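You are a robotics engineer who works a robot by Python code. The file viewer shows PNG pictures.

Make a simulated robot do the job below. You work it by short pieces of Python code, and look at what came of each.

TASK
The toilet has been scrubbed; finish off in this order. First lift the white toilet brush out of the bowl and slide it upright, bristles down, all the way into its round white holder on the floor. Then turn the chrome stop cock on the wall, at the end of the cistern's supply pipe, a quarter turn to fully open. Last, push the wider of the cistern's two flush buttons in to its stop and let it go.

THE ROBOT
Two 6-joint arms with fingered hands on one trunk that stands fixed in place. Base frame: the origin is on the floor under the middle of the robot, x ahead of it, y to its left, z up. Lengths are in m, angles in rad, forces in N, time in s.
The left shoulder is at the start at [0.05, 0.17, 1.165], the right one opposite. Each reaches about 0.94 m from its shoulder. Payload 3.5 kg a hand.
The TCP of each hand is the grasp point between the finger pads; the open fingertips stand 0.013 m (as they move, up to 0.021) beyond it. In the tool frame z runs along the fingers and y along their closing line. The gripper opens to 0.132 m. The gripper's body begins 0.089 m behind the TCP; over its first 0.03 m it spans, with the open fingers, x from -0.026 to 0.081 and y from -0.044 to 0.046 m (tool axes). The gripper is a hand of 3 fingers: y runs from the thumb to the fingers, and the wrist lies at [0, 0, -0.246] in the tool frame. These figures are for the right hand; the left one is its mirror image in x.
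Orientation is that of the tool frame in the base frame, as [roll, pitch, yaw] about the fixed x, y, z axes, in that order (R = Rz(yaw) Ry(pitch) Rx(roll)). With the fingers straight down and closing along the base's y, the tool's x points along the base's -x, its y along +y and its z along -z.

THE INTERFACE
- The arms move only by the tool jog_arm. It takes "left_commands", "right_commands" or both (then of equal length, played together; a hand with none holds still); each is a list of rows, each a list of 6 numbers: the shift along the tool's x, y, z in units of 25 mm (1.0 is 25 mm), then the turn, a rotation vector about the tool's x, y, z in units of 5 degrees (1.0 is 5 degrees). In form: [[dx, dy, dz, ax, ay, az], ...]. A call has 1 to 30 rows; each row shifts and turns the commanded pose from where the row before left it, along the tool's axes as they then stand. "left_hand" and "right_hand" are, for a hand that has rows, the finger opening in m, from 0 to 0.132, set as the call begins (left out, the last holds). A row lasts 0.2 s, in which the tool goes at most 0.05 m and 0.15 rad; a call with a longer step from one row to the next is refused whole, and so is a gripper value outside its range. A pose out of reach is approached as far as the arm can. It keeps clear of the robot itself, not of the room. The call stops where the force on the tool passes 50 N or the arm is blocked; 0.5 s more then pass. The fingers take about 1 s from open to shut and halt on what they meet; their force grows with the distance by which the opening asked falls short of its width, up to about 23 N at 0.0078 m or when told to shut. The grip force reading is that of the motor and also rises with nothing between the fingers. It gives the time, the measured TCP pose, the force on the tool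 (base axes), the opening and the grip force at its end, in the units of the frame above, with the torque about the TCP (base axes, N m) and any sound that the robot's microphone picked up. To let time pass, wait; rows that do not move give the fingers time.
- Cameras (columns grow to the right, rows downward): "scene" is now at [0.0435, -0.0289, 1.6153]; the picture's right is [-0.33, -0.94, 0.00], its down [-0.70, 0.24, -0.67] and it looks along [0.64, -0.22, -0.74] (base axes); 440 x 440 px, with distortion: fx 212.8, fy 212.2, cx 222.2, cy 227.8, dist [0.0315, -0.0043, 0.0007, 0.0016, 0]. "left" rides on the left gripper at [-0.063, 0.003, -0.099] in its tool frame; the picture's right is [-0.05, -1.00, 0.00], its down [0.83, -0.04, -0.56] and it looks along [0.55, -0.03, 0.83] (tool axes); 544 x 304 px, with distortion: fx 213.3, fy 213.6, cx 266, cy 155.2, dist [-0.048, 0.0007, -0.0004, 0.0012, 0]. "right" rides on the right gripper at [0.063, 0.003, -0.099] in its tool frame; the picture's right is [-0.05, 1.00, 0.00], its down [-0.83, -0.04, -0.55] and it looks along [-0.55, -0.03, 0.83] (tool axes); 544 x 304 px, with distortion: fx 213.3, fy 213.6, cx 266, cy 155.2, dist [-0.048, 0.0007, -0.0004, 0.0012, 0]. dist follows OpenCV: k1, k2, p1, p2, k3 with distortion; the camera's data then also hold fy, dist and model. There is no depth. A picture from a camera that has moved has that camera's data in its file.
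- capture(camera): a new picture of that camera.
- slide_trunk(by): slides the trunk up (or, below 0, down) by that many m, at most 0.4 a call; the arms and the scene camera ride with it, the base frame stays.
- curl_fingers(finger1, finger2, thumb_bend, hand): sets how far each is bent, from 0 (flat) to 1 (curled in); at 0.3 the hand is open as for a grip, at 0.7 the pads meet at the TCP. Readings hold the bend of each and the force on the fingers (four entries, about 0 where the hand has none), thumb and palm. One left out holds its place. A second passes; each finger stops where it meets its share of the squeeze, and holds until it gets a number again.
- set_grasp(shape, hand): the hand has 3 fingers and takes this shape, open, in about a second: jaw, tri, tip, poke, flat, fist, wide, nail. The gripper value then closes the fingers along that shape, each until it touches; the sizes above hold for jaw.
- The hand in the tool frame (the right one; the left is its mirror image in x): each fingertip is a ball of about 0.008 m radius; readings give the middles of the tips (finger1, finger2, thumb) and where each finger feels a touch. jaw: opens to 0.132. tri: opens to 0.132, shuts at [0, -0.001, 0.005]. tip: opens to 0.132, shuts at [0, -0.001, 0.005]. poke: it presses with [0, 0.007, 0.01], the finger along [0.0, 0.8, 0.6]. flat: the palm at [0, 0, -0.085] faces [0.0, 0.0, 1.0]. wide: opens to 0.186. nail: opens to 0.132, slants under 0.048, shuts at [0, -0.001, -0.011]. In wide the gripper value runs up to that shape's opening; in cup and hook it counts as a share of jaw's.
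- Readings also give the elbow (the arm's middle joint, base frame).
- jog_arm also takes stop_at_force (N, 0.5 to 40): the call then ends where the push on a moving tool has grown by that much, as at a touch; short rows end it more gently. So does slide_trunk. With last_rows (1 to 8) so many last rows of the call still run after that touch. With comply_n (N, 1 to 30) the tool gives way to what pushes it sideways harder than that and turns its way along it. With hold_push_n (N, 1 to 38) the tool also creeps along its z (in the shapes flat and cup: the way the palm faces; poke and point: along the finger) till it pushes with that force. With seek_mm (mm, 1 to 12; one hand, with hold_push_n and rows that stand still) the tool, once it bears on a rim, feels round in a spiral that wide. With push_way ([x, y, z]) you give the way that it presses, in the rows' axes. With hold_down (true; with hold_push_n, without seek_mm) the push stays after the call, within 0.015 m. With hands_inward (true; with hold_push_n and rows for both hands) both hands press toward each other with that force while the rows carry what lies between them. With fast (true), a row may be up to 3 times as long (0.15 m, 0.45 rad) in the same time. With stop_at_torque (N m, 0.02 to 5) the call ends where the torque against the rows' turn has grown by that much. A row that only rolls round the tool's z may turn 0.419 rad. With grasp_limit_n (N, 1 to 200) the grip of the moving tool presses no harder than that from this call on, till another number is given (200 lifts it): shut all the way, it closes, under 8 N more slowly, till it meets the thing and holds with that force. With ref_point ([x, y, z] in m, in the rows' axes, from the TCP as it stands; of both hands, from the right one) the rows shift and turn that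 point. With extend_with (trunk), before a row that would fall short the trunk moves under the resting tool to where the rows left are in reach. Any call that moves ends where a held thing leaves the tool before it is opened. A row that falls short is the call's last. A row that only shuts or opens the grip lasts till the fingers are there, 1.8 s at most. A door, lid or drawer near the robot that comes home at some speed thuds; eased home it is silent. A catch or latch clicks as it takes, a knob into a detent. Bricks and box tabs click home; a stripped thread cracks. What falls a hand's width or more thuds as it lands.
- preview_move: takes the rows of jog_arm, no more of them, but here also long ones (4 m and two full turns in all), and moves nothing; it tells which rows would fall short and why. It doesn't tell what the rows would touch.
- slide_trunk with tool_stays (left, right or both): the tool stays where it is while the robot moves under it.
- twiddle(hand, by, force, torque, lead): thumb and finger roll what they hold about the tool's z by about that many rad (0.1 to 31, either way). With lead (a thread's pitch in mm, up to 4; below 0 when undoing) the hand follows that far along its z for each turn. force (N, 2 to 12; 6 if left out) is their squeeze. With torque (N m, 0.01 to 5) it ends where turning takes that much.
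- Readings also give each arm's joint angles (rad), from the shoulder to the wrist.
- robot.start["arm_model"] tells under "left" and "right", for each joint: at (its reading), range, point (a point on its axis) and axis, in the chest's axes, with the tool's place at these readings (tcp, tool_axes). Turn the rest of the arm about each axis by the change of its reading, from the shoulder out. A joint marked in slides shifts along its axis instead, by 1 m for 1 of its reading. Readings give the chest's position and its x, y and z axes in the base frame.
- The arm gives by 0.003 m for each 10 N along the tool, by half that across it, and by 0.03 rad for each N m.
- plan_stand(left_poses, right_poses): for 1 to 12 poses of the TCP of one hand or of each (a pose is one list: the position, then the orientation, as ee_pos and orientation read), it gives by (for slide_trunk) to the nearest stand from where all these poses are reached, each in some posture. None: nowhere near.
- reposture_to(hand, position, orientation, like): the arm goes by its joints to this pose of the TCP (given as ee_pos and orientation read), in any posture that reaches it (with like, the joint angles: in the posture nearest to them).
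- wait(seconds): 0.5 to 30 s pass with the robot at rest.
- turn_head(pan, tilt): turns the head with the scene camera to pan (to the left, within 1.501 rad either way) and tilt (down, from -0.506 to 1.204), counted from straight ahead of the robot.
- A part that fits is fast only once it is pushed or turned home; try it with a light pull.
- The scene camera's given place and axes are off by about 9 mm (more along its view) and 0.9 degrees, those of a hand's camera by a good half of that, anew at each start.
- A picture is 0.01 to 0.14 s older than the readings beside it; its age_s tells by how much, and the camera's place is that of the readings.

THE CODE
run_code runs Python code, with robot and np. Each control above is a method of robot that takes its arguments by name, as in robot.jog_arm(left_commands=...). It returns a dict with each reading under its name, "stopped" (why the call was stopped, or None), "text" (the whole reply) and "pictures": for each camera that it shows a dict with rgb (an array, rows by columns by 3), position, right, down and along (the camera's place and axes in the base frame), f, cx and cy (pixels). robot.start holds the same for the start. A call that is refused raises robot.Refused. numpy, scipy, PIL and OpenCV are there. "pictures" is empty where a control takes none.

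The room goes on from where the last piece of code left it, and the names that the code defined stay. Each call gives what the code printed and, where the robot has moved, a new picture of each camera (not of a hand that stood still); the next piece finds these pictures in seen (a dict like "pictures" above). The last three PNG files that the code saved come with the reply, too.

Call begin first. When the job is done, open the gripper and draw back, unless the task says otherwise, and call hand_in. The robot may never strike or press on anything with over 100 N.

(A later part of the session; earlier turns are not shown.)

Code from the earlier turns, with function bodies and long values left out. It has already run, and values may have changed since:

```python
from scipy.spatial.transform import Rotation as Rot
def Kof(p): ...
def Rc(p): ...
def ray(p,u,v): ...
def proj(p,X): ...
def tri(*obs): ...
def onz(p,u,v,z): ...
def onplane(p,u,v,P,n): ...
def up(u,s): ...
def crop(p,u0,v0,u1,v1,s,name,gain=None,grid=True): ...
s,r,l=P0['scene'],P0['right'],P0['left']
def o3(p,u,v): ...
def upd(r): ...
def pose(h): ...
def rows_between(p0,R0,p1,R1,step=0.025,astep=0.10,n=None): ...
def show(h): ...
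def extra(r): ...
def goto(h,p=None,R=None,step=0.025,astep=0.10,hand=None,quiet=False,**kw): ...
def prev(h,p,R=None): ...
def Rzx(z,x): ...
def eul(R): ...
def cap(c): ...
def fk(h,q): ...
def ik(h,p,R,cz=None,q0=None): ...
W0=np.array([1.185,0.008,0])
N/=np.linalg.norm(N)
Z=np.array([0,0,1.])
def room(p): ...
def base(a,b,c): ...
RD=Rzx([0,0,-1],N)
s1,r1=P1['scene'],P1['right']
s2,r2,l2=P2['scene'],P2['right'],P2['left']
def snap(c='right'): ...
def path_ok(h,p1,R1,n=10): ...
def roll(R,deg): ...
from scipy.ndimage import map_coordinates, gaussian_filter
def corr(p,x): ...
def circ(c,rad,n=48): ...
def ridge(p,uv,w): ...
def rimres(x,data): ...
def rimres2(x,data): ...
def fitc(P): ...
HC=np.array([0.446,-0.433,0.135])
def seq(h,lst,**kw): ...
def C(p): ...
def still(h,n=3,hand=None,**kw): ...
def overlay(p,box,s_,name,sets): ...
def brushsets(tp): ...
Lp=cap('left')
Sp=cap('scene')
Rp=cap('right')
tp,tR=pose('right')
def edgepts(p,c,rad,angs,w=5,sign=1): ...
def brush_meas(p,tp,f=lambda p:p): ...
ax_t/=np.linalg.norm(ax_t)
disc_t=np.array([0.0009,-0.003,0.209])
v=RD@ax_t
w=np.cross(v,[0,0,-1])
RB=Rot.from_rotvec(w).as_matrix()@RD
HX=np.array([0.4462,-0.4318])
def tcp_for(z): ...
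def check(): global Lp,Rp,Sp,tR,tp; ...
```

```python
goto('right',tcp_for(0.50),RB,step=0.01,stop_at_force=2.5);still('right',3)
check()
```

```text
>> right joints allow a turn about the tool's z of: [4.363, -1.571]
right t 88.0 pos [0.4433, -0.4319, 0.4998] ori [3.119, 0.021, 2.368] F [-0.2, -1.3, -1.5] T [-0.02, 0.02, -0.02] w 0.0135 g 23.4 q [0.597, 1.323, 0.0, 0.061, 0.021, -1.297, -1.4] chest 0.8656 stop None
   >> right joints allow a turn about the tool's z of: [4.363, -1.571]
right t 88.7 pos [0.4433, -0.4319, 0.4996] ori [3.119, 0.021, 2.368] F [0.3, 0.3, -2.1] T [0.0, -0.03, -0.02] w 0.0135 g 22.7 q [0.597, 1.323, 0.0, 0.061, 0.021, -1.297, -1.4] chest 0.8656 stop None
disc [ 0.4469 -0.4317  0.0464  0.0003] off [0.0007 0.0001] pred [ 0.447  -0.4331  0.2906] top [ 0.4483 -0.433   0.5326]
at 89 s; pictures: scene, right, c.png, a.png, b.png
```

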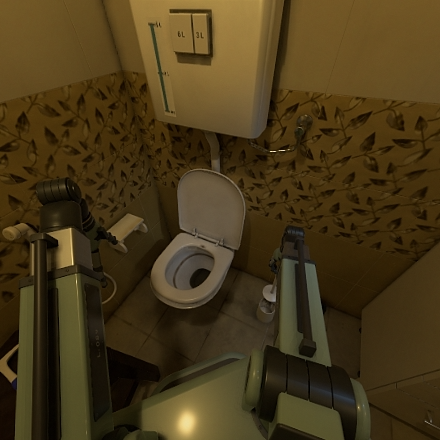

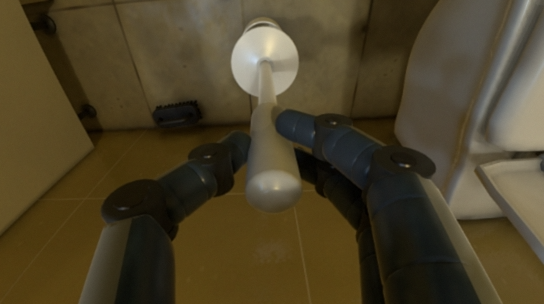

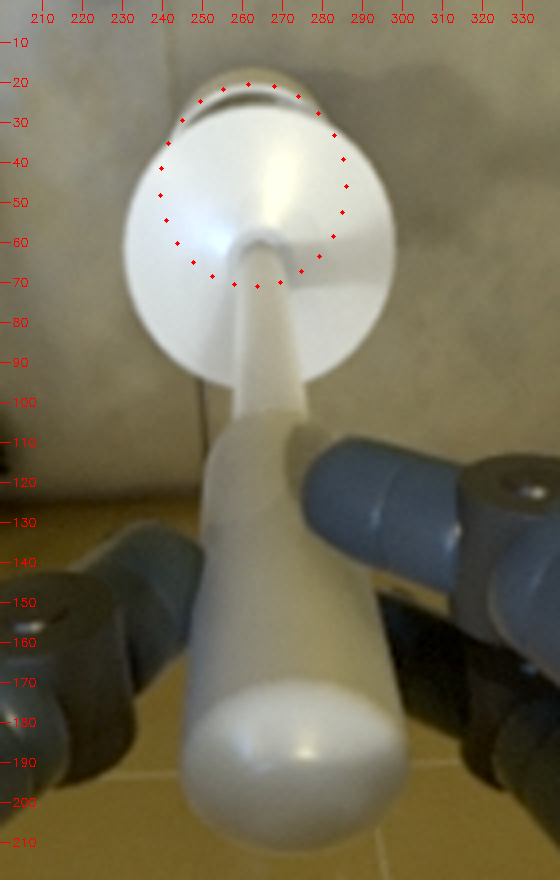

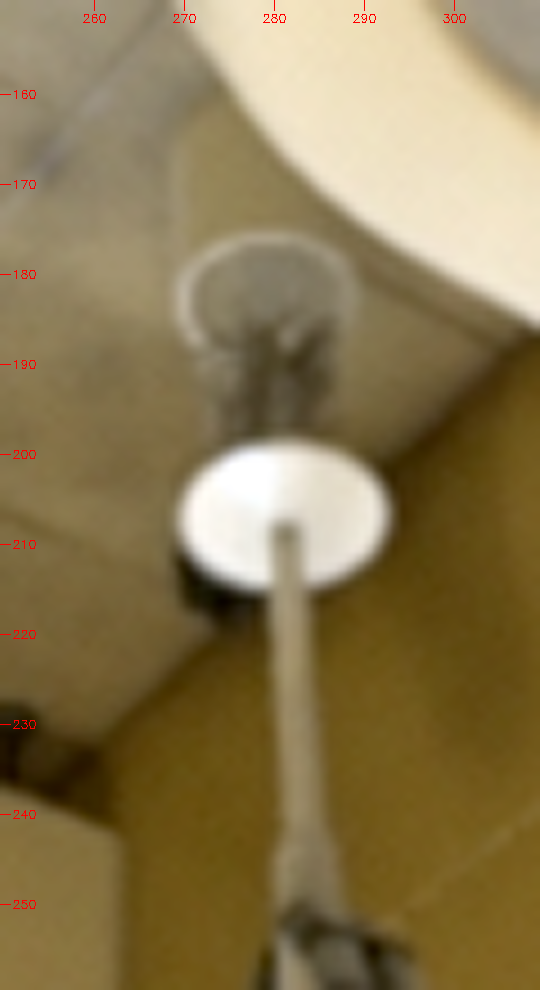

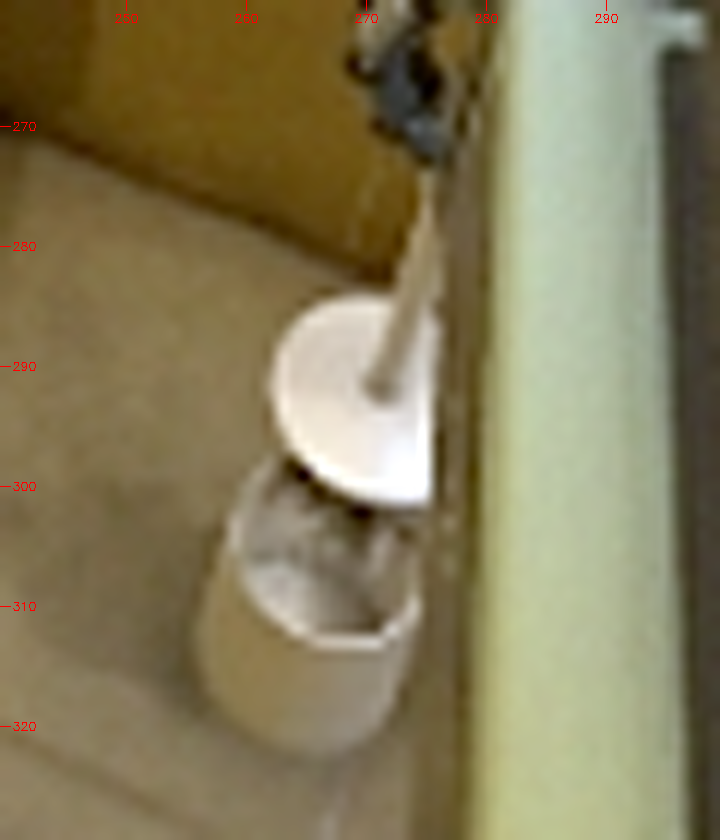

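```python
goto('right',tcp_for(0.42),RB,step=0.004,stop_at_force=2.5);r_=still('right',4);print(r_['right_mean force'])
check()
```

```text
>> right joints allow a turn about the tool's z of: [4.363, -1.571]
right t 93.2 pos [0.4439, -0.4311, 0.4191] ori [3.107, 0.018, 2.368] F [-0.2, -0.2, -1.1] T [-0.02, -0.04, 0.01] w 0.0135 g 23.5 q [0.602, 1.168, 0.0, 0.087, 0.031, -1.147, -1.414] chest 0.8656 stop None
   >> right joints allow a turn about the tool's z of: [4.363, -1.571]
right t 94.1 pos [0.4438, -0.4312, 0.419] ori [3.107, 0.018, 2.368] F [-0.1, -0.2, -2.0] T [-0.01, 0.0, 0.0] w 0.0135 g 23.4 q [0.602, 1.168, 0.0, 0.087, 0.031, -1.145, -1.414] chest 0.8656 stop None
[0.0, 0.15, -1.35]
disc [ 0.446  -0.4309  0.0466  0.0007] off [-0.0002  0.0009] pred [ 0.4488 -0.4302  0.21  ] top [ 0.4475 -0.4346  0.452 ]
at 94 s; pictures: scene, right, c.png, a.png, b.png
```

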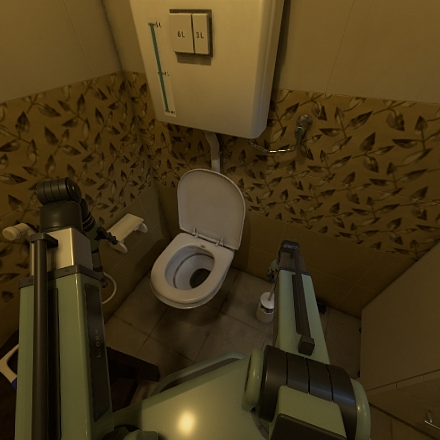

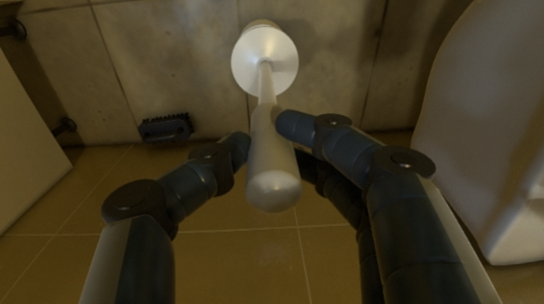

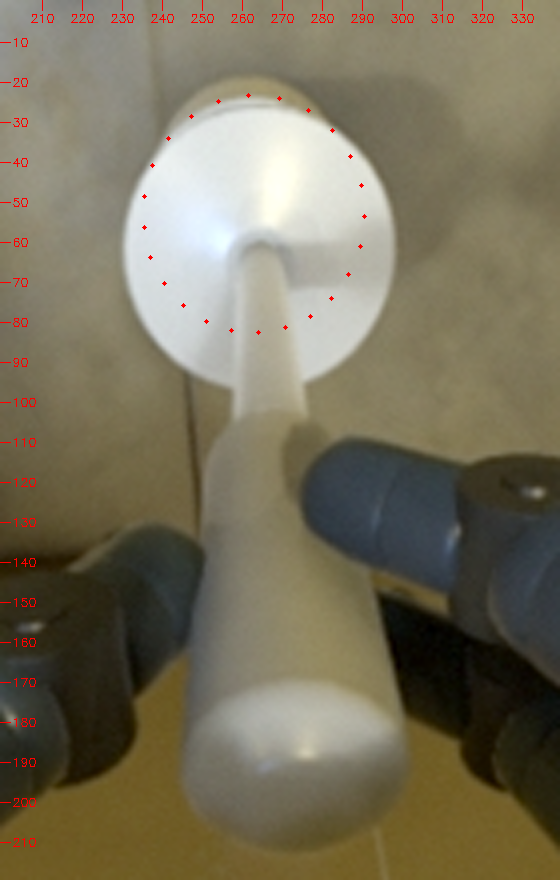

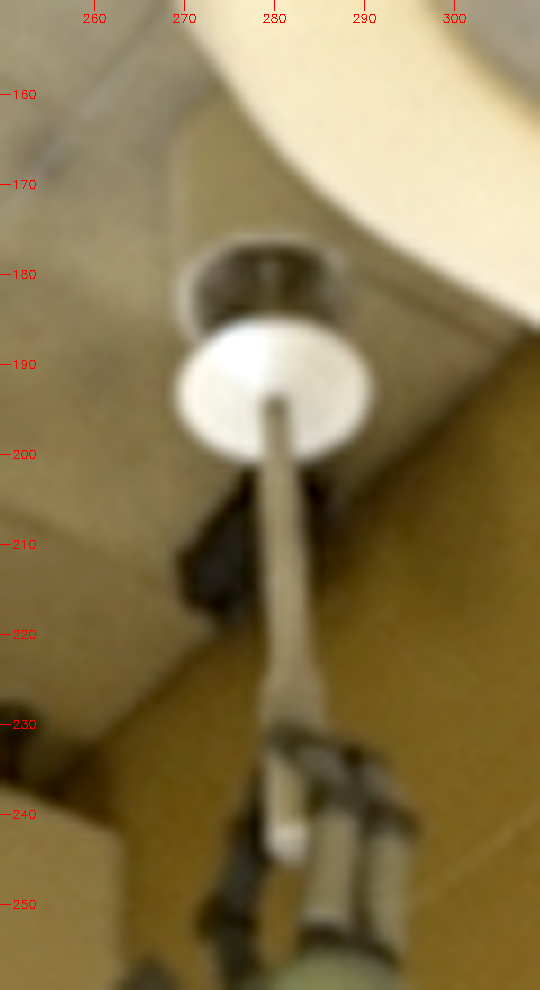

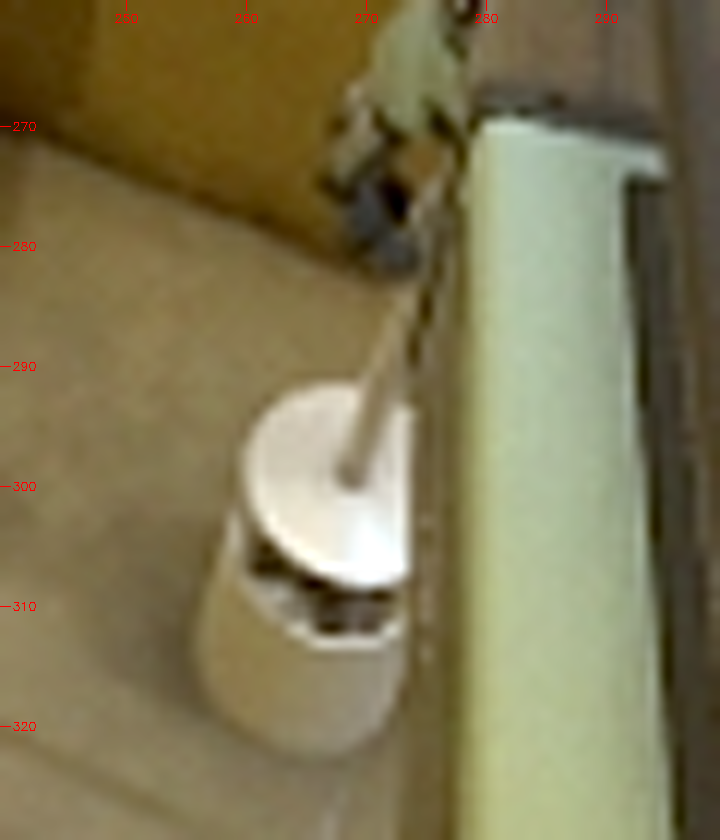

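```python
goto('right',tcp_for(0.365),RB,step=0.004,stop_at_force=2.5);r_=still('right',4);print(r_['right_mean force'])
if not r_['stopped'] and r_['right_mean force'][2]<-0.8:
    goto('right',tcp_for(0.325),RB,step=0.0015,stop_at_force=3);r_=still('right',4);print(r_['right_mean force'])
check()
```

```text
>> right joints allow a turn about the tool's z of: [4.363, -1.571]
right t 97.4 pos [0.4419, -0.4321, 0.3656] ori [3.12, 0.017, 2.362] F [0.1, 0.2, -0.8] T [0.02, 0.01, 0.01] w 0.0135 g 23.2 q [0.6, 1.073, 0.0, 0.11, 0.023, -1.054, -1.401] chest 0.8656 stop None
   >> right joints allow a turn about the tool's z of: [4.363, -1.571]
right t 98.3 pos [0.4418, -0.4321, 0.3654] ori [3.12, 0.017, 2.362] F [1.1, -1.3, -1.3] T [0.02, -0.01, -0.02] w 0.0135 g 22.8 q [0.6, 1.073, 0.0, 0.11, 0.023, -1.054, -1.403] chest 0.8656 stop None
[-0.24, 0.04, -1.44]
   >> right joints allow a turn about the tool's z of: [4.363, -1.571]
   >> stopped in row 7 (right hand): the force on the tool changed by as much as was asked; the commanded pose now lies on the row's line, as far along as the tool got
right t 100.2 pos [0.4421, -0.4332, 0.3608] ori [3.12, 0.017, 2.362] F [0.0, 0.4, 1.1] T [0.02, -0.01, 0.0] w 0.0135 g 22.9 q [0.599, 1.065, 0.0, 0.113, 0.021, -1.045, -1.401] chest 0.8656 stop stopped in row 7 (right hand): the force on the tool changed by as much as was asked; the commanded pose now lies on the row's line, as far along as the tool got
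   >> right joints allow a turn about the tool's z of: [4.363, -1.571]
right t 101.0 pos [0.4421, -0.4332, 0.3608] ori [3.12, 0.017, 2.362] F [-0.2, -0.5, 0.1] T [-0.01, 0.01, 0.0] w 0.0135 g 22.8 q [0.599, 1.065, 0.0, 0.113, 0.021, -1.045, -1.401] chest 0.8656 stop None
[0.17, 0.2, 0.18]
disc [ 0.4436 -0.4319  0.0461  0.0002] off [-0.0026 -0.0001] pred [ 0.4451 -0.434   0.1518] top [ 0.4445 -0.4328  0.3938]
at 101 s; pictures: scene, right, c.png, a.png, b.png
```

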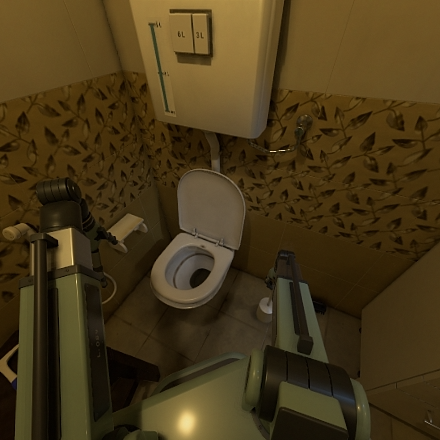

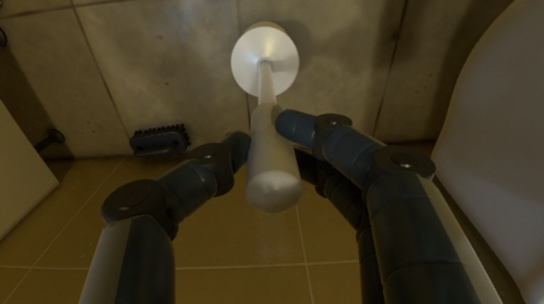

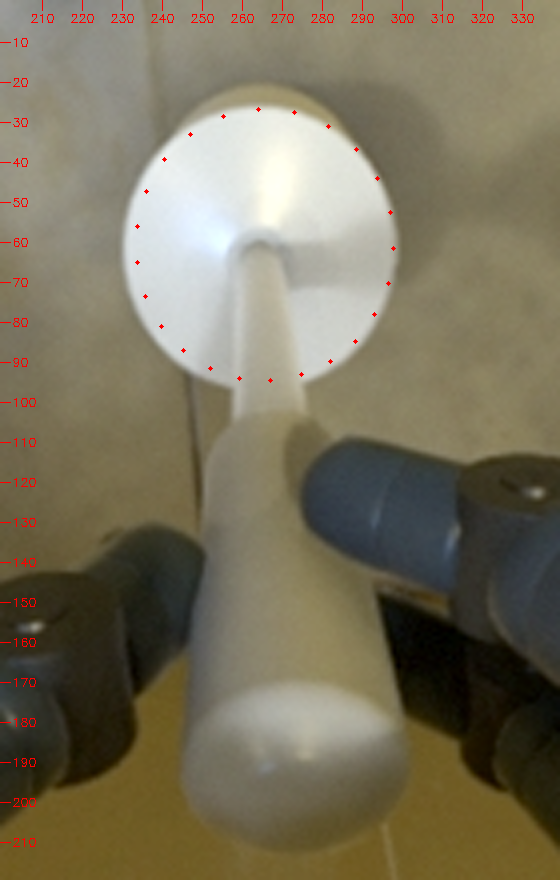

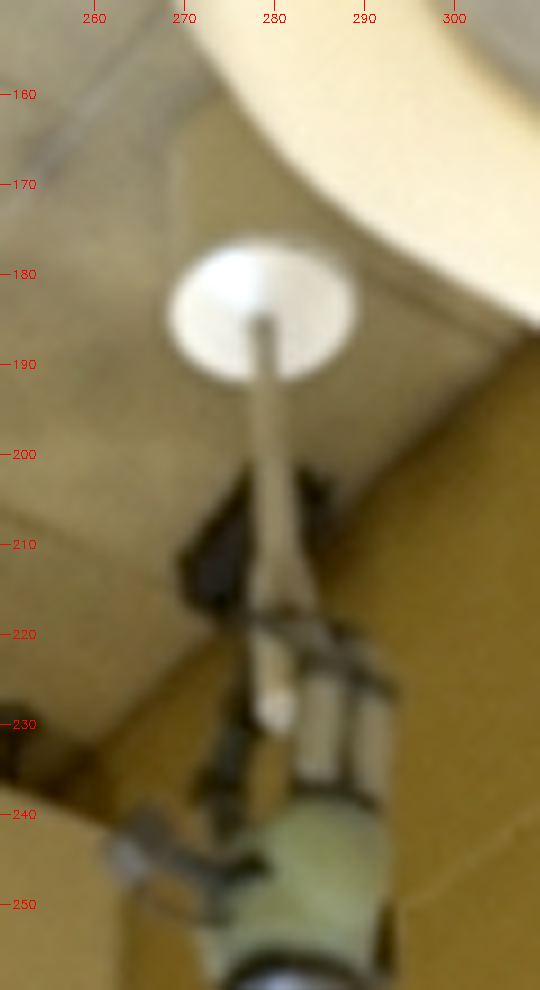

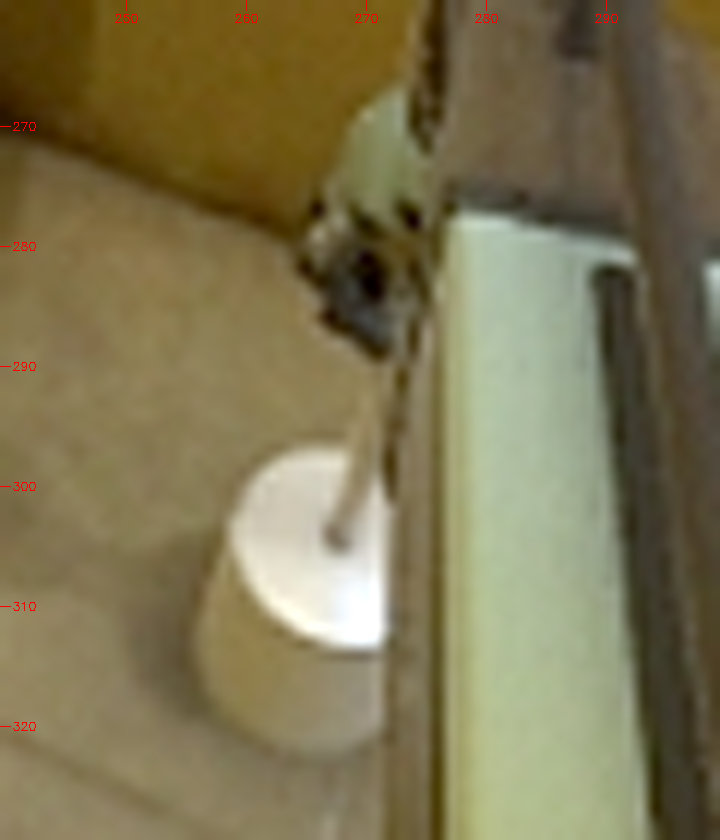

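```python
for i in range(2):
    r_=upd(robot.jog_arm(right_commands=[[0,0,0.04,0,0,0]]*6,stop_at_force=4));show('right')
    r_=still('right',4);print(r_['right_mean force'])
    if r_['right_mean force'][2]>4: break
check()
```

```text
right t 102.5 pos [0.4422, -0.4334, 0.3608] ori [3.12, 0.017, 2.362] F [0.4, 0.5, 1.2] T [-0.05, 0.03, -0.02] w 0.0135 g 22.9 q [0.599, 1.065, 0.0, 0.113, 0.021, -1.045, -1.401] chest 0.8656 stop stopped in row 5 (right hand): the force on the tool changed by as much as was asked; the commanded pose now lies on the row's line, as far along as the tool got
   >> right joints allow a turn about the tool's z of: [4.363, -1.571]
right t 103.3 pos [0.441, -0.4322, 0.3599] ori [3.12, 0.017, 2.362] F [-0.2, -0.1, -0.6] T [-0.02, 0.02, 0.0] w 0.0135 g 23.0 q [0.6, 1.063, 0.0, 0.113, 0.023, -1.045, -1.403] chest 0.8656 stop None
[0.19, -0.04, 0.1]
right t 104.6 pos [0.4414, -0.4324, 0.3597] ori [3.12, 0.017, 2.362] F [0.6, -0.4, 0.5] T [0.0, 0.0, -0.01] w 0.0135 g 23.0 q [0.6, 1.065, 0.0, 0.113, 0.023, -1.045, -1.401] chest 0.8656 stop stopped in row 4 (right hand): the force on the tool changed by as much as was asked; the commanded pose now lies on the row's line, as far along as the tool got
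   >> right joints allow a turn about the tool's z of: [4.363, -1.571]
right t 105.4 pos [0.4414, -0.4324, 0.3597] ori [3.12, 0.017, 2.362] F [0.6, -0.4, -0.1] T [0.01, 0.02, -0.03] w 0.0135 g 23.1 q [0.6, 1.065, 0.0, 0.113, 0.023, -1.045, -1.401] chest 0.8656 stop None
[0.25, 0.0, 0.33]
disc [ 0.4436 -0.4322  0.0463  0.0002] off [-0.0026 -0.0004] pred [ 0.4444 -0.4332  0.1507] top [ 0.4449 -0.4338  0.3927]
at 105 s; pictures: scene, c.png, a.png, b.png
```

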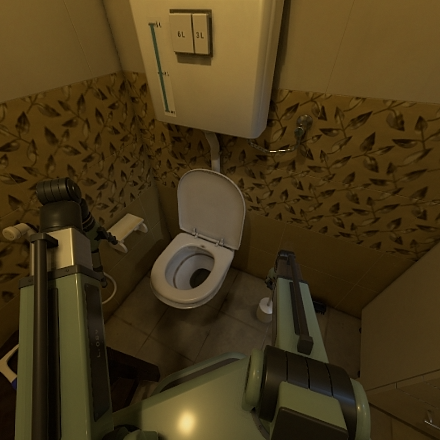

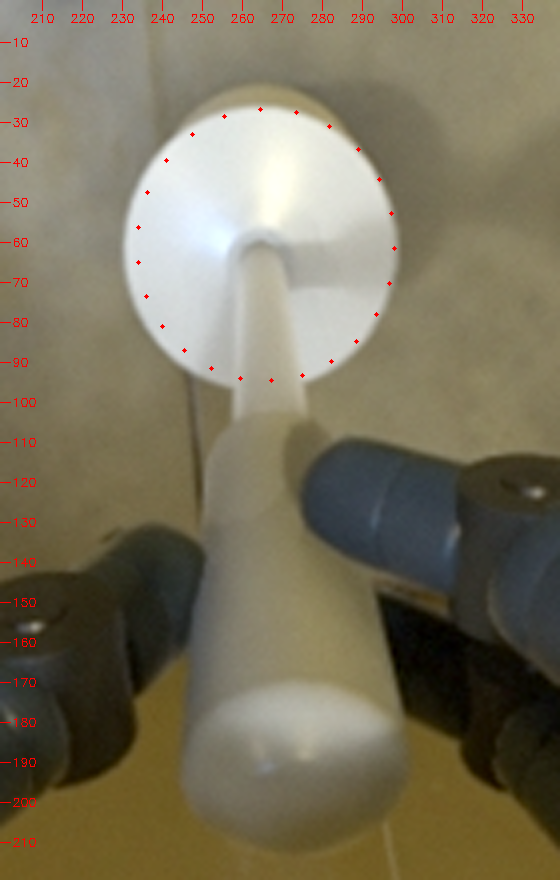

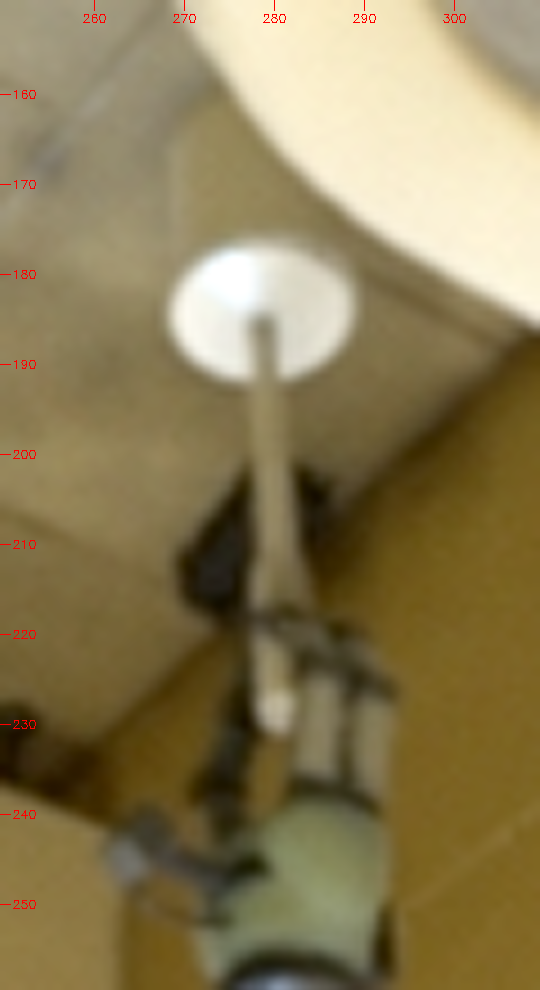

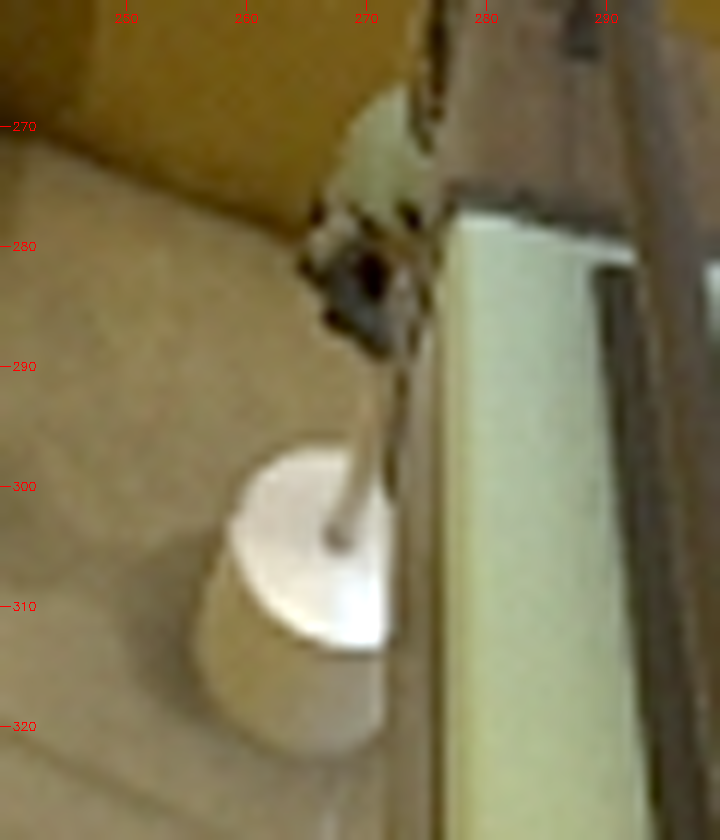

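```python
still('right',5,hand=0.06)
p=cap('right');crop(p,180,0,360,220,4,'a.png')
goto('right',pose('right')[0]+[0,0,0.12],RD,step=0.012,stop_at_force=4)
Lp=cap('left');Sp=cap('scene');Rp=cap('right')
crop(Lp,250,150,310,260,9,'b.png');crop(Rp,200,0,340,140,6,'c.png')
```

```text
>> right joints allow a turn about the tool's z of: [4.363, -1.571]
right t 107.4 pos [0.4414, -0.4324, 0.3597] ori [3.12, 0.017, 2.362] F [0.4, 0.3, 0.2] T [0.0, 0.01, 0.01] w 0.0597 g 0.0 q [0.6, 1.063, 0.0, 0.113, 0.023, -1.045, -1.403] chest 0.8656 stop None
   >> right joints allow a turn about the tool's z of: [4.363, -1.571]
right t 112.8 pos [0.4418, -0.4311, 0.4792] ori [3.139, -0.004, 2.363] F [0.5, -0.3, -0.8] T [-0.01, -0.02, -0.02] w 0.0597 g 0.0 q [0.59, 1.283, 0.0, 0.072, 0.005, -1.286, -1.384] chest 0.8656 stop None
at 113 s; pictures: scene, right, a.png, b.png, c.png
```

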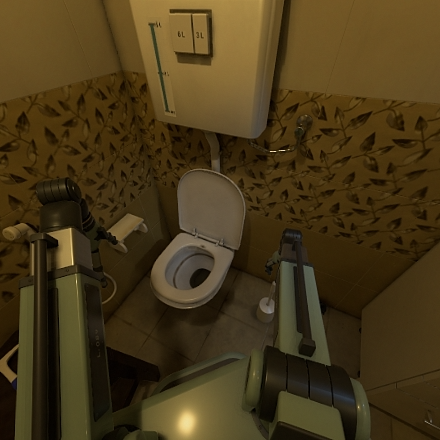

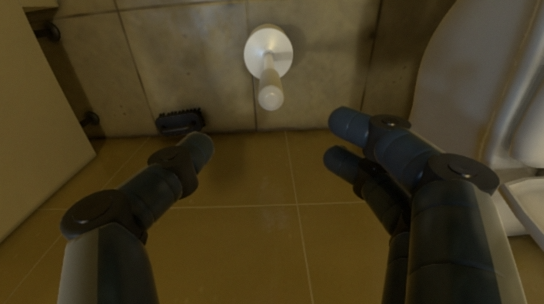

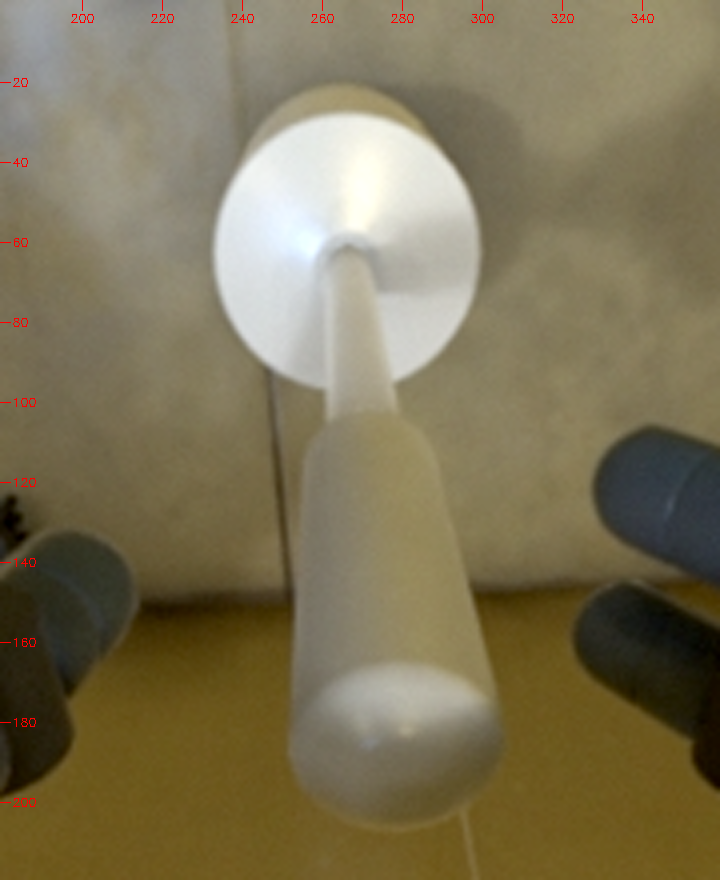

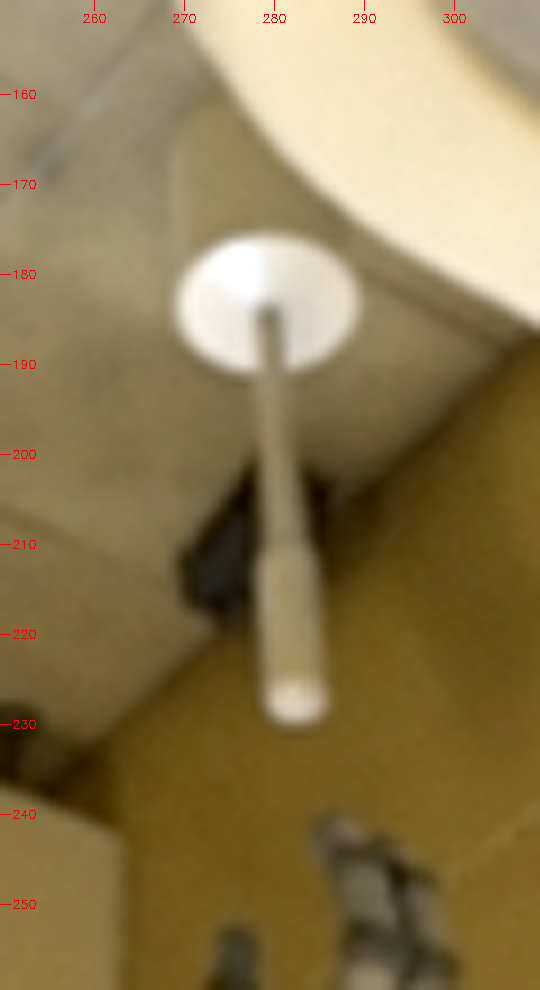

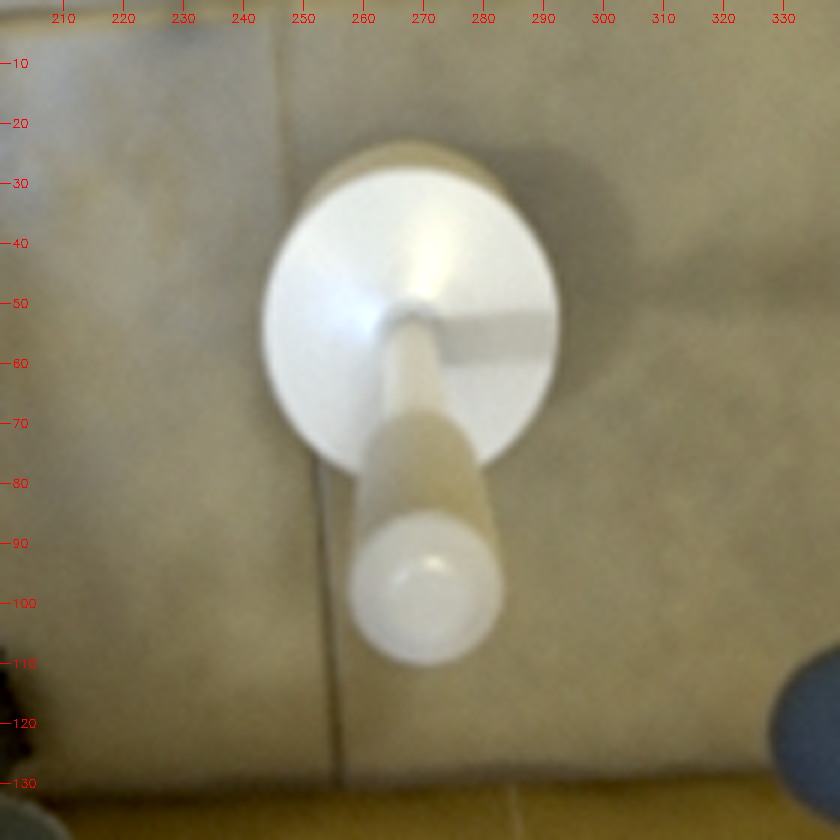

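```python
seq('right',[(base(0.80,0.245,0.66),RD)])
r_=upd(robot.turn_head(pan=-0.72,tilt=0.40))
S3=cap('scene')
uv=proj(S3,base(0.758,0.07,1.04)).astype(int);print(uv)
crop(S3,uv[0]-50,uv[1]-30,uv[0]+30,uv[1]+50,12,'a.png')
crop(s2,280,100,325,160,14,'b.png')
```

```text
>> right joints allow a turn about the tool's z of: [4.189, -1.571]
right t 114.9 pos [0.45, -0.3922, 0.6604] ori [-3.138, 0.0, 2.373] F [-0.2, -0.3, 1.0] T [0.04, 0.01, -0.03] w 0.0597 g 0.0 q [0.504, 1.662, 0.0, 0.04, -0.003, -1.663, -1.306] chest 0.8656 stop None
[205 233]
at 116 s; pictures: scene, right, a.png, b.png
```

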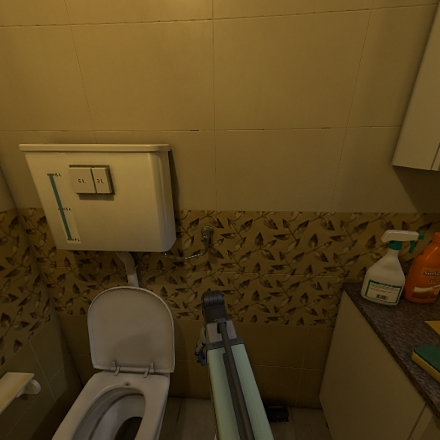

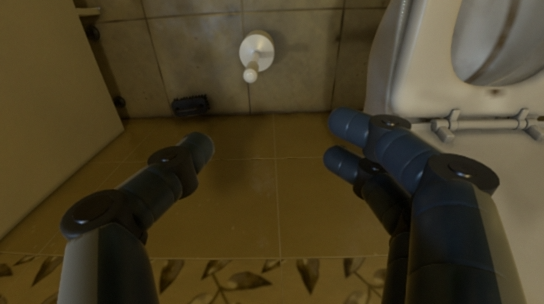

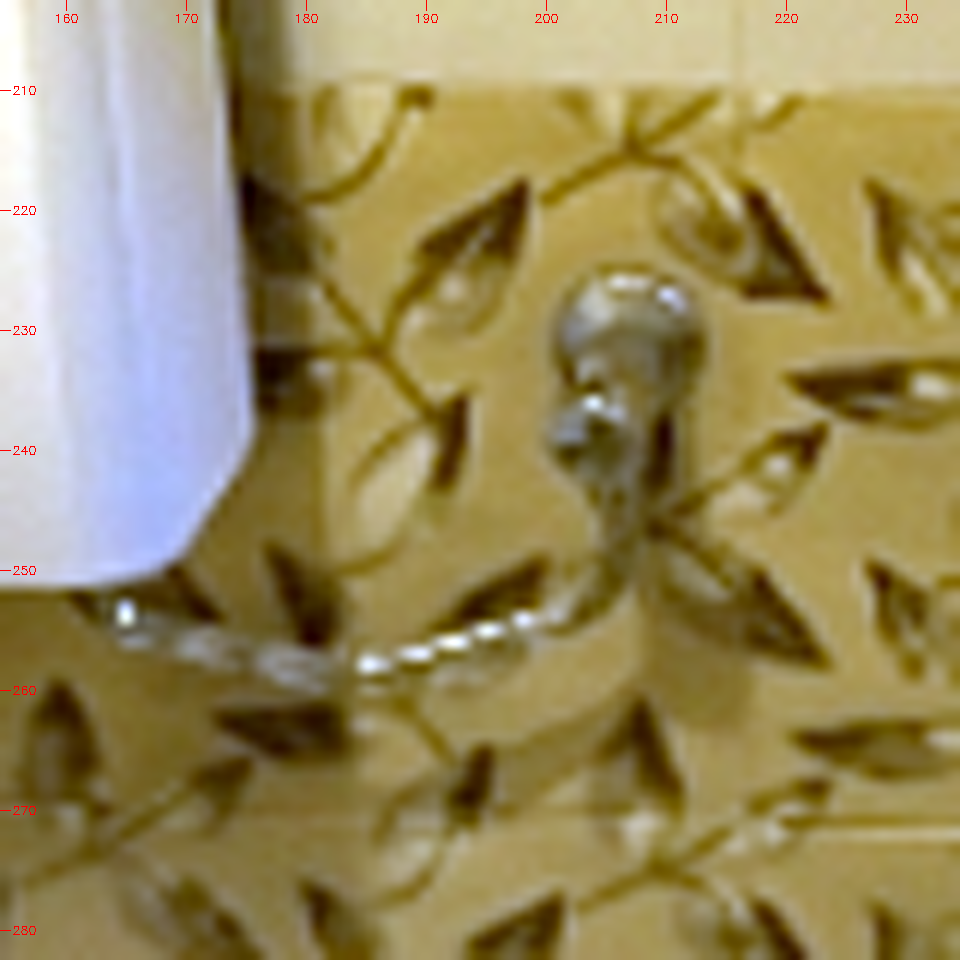

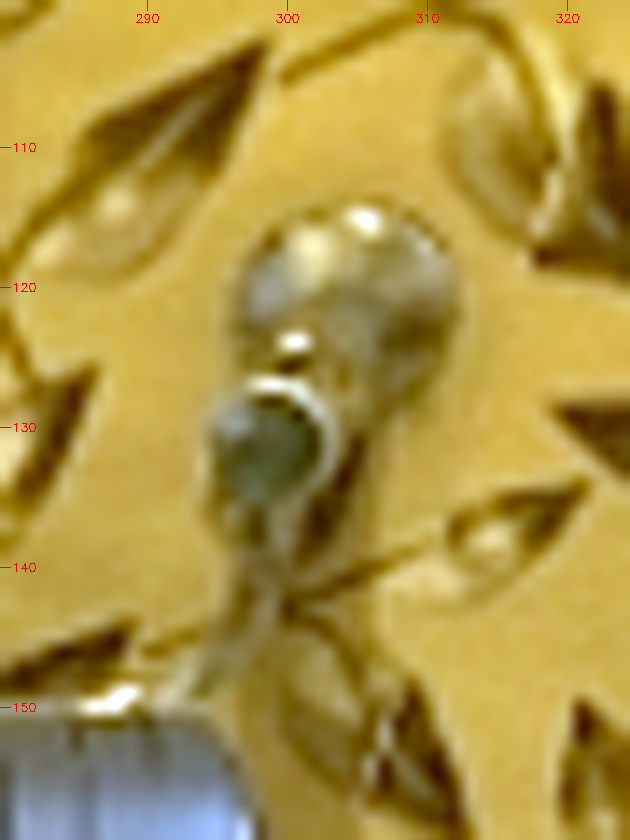

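```python
for o in ([(s2,298.5,131.5),(s,280.5,205.5)],[(s2,298.5,131.5),(s,280.5,205.5),(S3,203.7,239.5),(C(r1),280.5,265)],[(s2,304.5,122),(s,285.3,194.5)],[(s2,304.5,122),(s,285.3,194.5),(S3,207,231),(C(r1),280,291)]):
    X=tri(*o);print(room(X[0]),X[1])
print(room(onplane(C(r1),280,291,W0,N)))
RV0=Rzx(-N,Z)
for cz in (0.68,0.72,0.76,0.80,0.866):
    for b in (0.08,0.12,0.16,0.2):
        print(cz,b,ik('right',base(0.758,b,1.04),RV0,cz=cz,q0=[0.3,2.2,0,0.05,0.5,-0.8,-1.9]))
```

```text
[0.7581 0.0921 1.0304] [0.0031, 0.0031]
[0.7559 0.0894 1.0328] [0.0036, 0.0062, 0.0065, 0.0132]
[0.7593 0.0126 1.0302] [0.0019, 0.0019]
[0.7582 0.0197 1.0369] [0.0039, 0.0037, 0.0079, 0.0131]
[0.7551 0.     1.0424]
0.68 0.08 (array([ 0.348,  2.308, -0.   ,  0.114,  2.546,  0.832, -1.142]), [])
0.68 0.12 (array([ 0.302,  2.356, -0.   ,  0.088,  2.514,  0.89 , -1.142]), [])
0.68 0.16 (array([ 0.245,  2.407,  0.   ,  0.064,  2.473,  0.954, -1.142]), [])
0.68 0.2 (array([ 0.176,  2.461, -0.   ,  0.042,  2.42 ,  1.025, -1.142]), [1])
0.72 0.08 (array([ 0.348,  2.25 , -0.   ,  0.088,  2.514,  0.784, -1.096]), [])
0.72 0.12 (array([ 0.302,  2.297, -0.   ,  0.061,  2.484,  0.843, -1.096]), [])
0.72 0.16 (array([ 0.245,  2.348, -0.   ,  0.035,  2.446,  0.908, -1.096]), [])
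0.72 0.2 (array([ 0.176,  2.403,  0.   ,  0.012,  2.395,  0.982, -1.096]), [])
0.76 0.08 (array([ 0.348,  2.185, -0.   ,  0.064,  2.473,  0.733, -1.04 ]), [])
0.76 0.12 (array([ 0.302,  2.231,  0.   ,  0.035,  2.445,  0.791, -1.04 ]), [])
0.76 0.16 (array([ 0.245,  2.281,  0.   ,  0.008,  2.41 ,  0.858, -1.04 ]), [])
0.76 0.2 (array([ 0.176,  2.336, -0.   , -0.017,  2.363,  0.933, -1.04 ]), [3])
0.8 0.08 (array([ 0.348,  2.115,  0.   ,  0.042,  2.42 ,  0.678, -0.97 ]), [])
0.8 0.12 (array([ 0.302,  2.158,  0.   ,  0.012,  2.395,  0.736, -0.97 ]), [])
0.8 0.16 (array([ 0.245,  2.206,  0.   , -0.017,  2.363,  0.803, -0.97 ]), [3])
0.8 0.2 (array([ 0.176,  2.259, -0.   , -0.044,  2.32 ,  0.88 , -0.97 ]), [3])
0.866 0.08 (array([ 0.348,  1.983,  0.   ,  0.012,  2.293,  0.585, -0.813]), [])
0.866 0.12 (array([ 0.302,  2.02 , -0.   , -0.021,  2.273,  0.641, -0.813]), [3])
0.866 0.16 (array([ 0.246,  2.061,  0.   , -0.052,  2.248,  0.706, -0.813]), [3])
0.866 0.2 (array([ 0.176,  2.108, -0.   , -0.082,  2.214,  0.783, -0.813]), [3])
at 116 s; pictures: none, as the robot has not moved
```

```python
seq('right',[(base(0.80,0.245,0.76),RD)])
r_=upd(robot.slide_trunk(by=-0.15));extra(r_);show('right');show('left')
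RV0=Rzx(-N,-Z)
pt=base(0.757,0.19,1.035)
print(path_ok('right',pt,RV0));prev('right',pt,RV0)
```

```text
>> right joints allow a turn about the tool's z of: [4.189, -1.571]
right t 117.5 pos [0.4498, -0.3898, 0.7601] ori [-3.14, 0.002, 2.364] F [0.4, 0.0, -0.1] T [0.0, -0.02, 0.03] w 0.0597 g 0.0 q [0.501, 1.871, 0.0, 0.058, -0.003, -1.873, -1.293] chest 0.8656 stop None
right t 120.0 pos [0.4497, -0.39, 0.6104] ori [-3.14, 0.002, 2.364] F [-0.2, 0.9, 1.0] T [0.03, 0.0, -0.03] w 0.0597 g 0.1 q [0.499, 1.873, 0.0, 0.059, -0.003, -1.874, -1.293] chest 0.7149 stop None
left t 120.0 pos [0.4993, 0.171, 0.6412] ori [-3.137, 0.003, -1.826] F [-0.5, 0.2, 0.1] T [-0.01, -0.04, 0.0] w 0.1318 g 0.0 q [0.002, 1.937, 0.0, 0.059, -0.002, -1.934, 2.885] chest 0.7149 stop None
True
every row is in reach
right fingertips at the last pose, as now bent (base frame): [[0.55, -0.376, 1.023], [0.55, -0.377, 1.047], [0.495, -0.43, 1.035]]
at 120 s; pictures: scene, right, left
```

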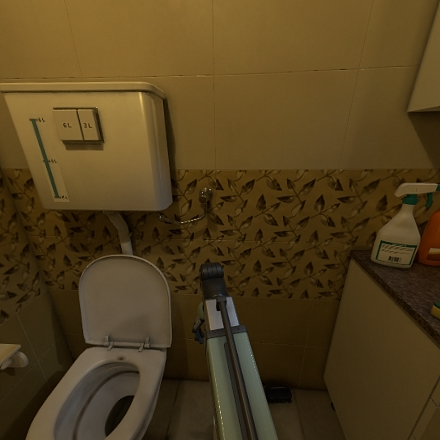

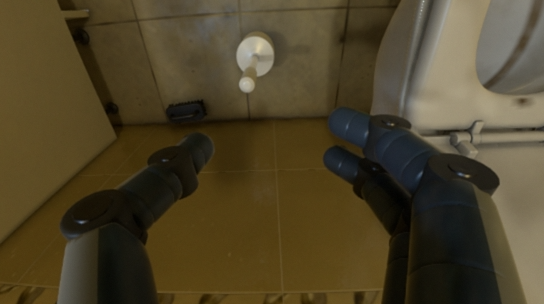

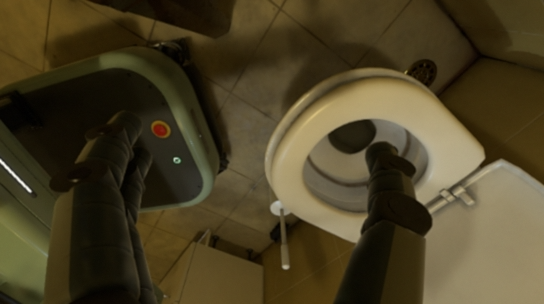

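```python
S4=cap('scene')
goto('right',pt,RV0,step=0.02,astep=0.07);still('right',2)
V1=snap();crop(V1,200,20,340,160,7,'a.png')
uv=proj(S4,base(0.758,0.07,1.04)).astype(int);crop(S4,uv[0]-30,uv[1]-20,uv[0]+20,uv[1]+40,14,'b.png')
```

```text
>> right joints allow a turn about the tool's z of: [4.014, -1.92]
right t 125.2 pos [0.5198, -0.3998, 1.034] ori [-2.736, 1.568, 2.769] F [-0.1, 0.1, -0.1] T [-0.01, 0.01, 0.0] w 0.0597 g 0.1 q [0.192, 2.388, 0.0, 0.017, -0.74, -0.965, -1.093] chest 0.7149 stop None
   >> right joints allow a turn about the tool's z of: [4.014, -1.92]
right t 125.7 pos [0.5197, -0.3999, 1.0341] ori [-2.177, 1.568, -2.958] F [0.2, -0.3, -0.4] T [0.0, 0.0, 0.01] w 0.0597 g 0.1 q [0.192, 2.388, 0.0, 0.017, -0.74, -0.965, -1.093] chest 0.7149 stop None
at 126 s; pictures: scene, right, a.png, b.png
```

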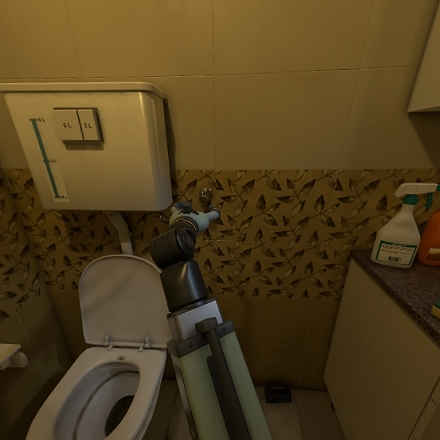

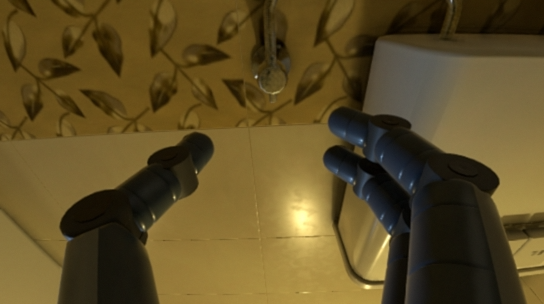

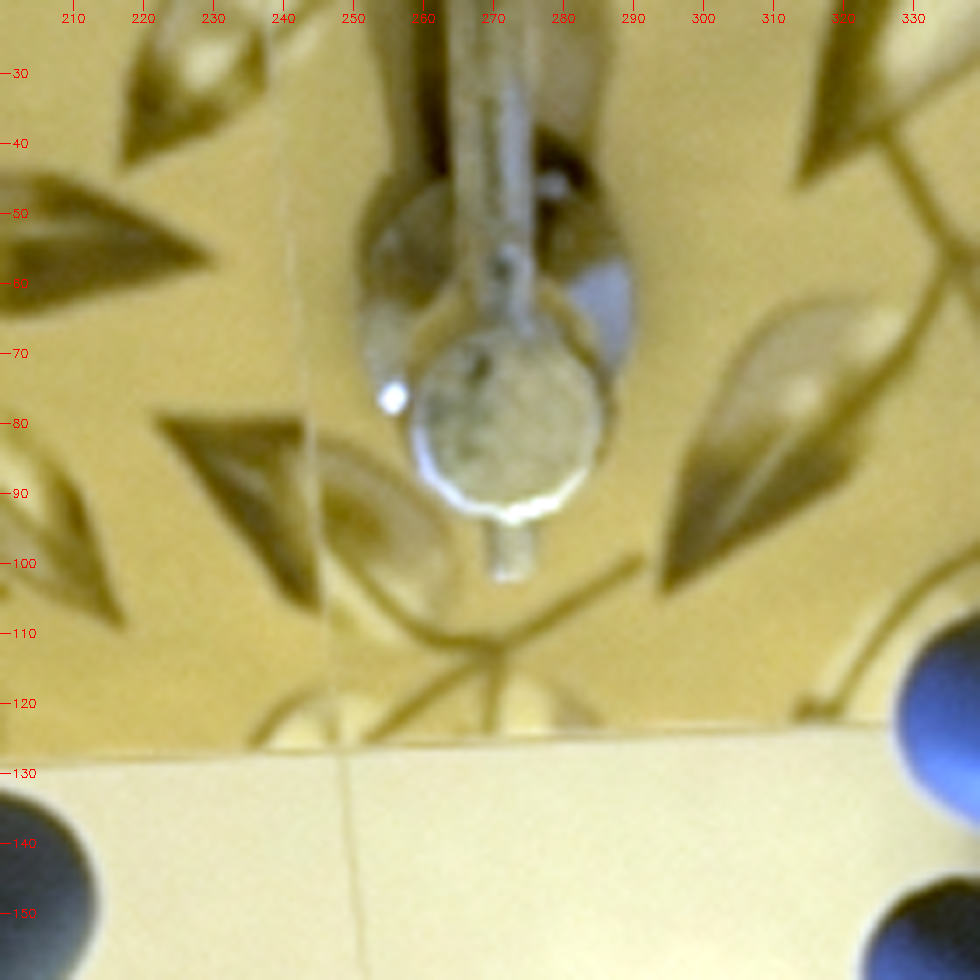

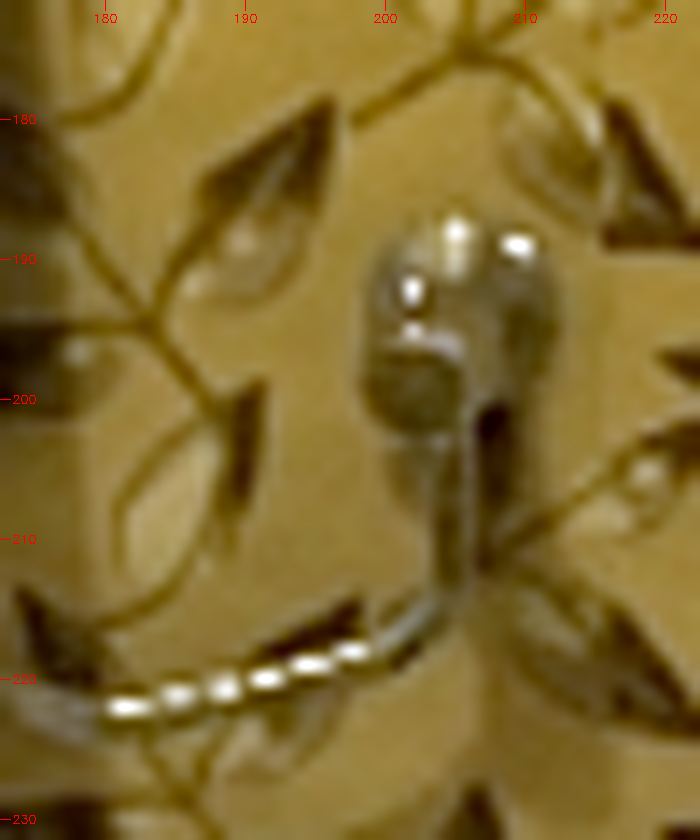

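```python
seq('right',[(base(0.72,0.18,1.035),roll(RV0,90))],astep=0.12);still('right',2)
V2=snap();uv=proj(V2,base(0.757,0.07,1.035)).astype(int);print(uv);crop(V2,uv[0]-70,max(0,uv[1]-70),uv[0]+70,uv[1]+70,7,'a.png')
```

```text
>> right joints allow a turn about the tool's z of: [2.443, -3.491]
right t 129.2 pos [0.5522, -0.3789, 1.0361] ori [1.572, -0.001, 0.798] F [0.1, 0.2, 0.3] T [0.01, -0.02, -0.02] w 0.0597 g 0.1 q [0.115, 2.344, 0.0, 0.04, -0.838, -0.969, 0.56] chest 0.7149 stop None
   >> right joints allow a turn about the tool's z of: [2.443, -3.491]
right t 129.6 pos [0.5523, -0.3788, 1.0361] ori [1.57, -0.001, 0.798] F [0.8, -0.1, 0.2] T [0.03, -0.02, 0.0] w 0.0597 g 0.1 q [0.115, 2.344, 0.0, 0.04, -0.838, -0.969, 0.56] chest 0.7149 stop None
[265 124]
at 130 s; pictures: scene, right, a.png
```

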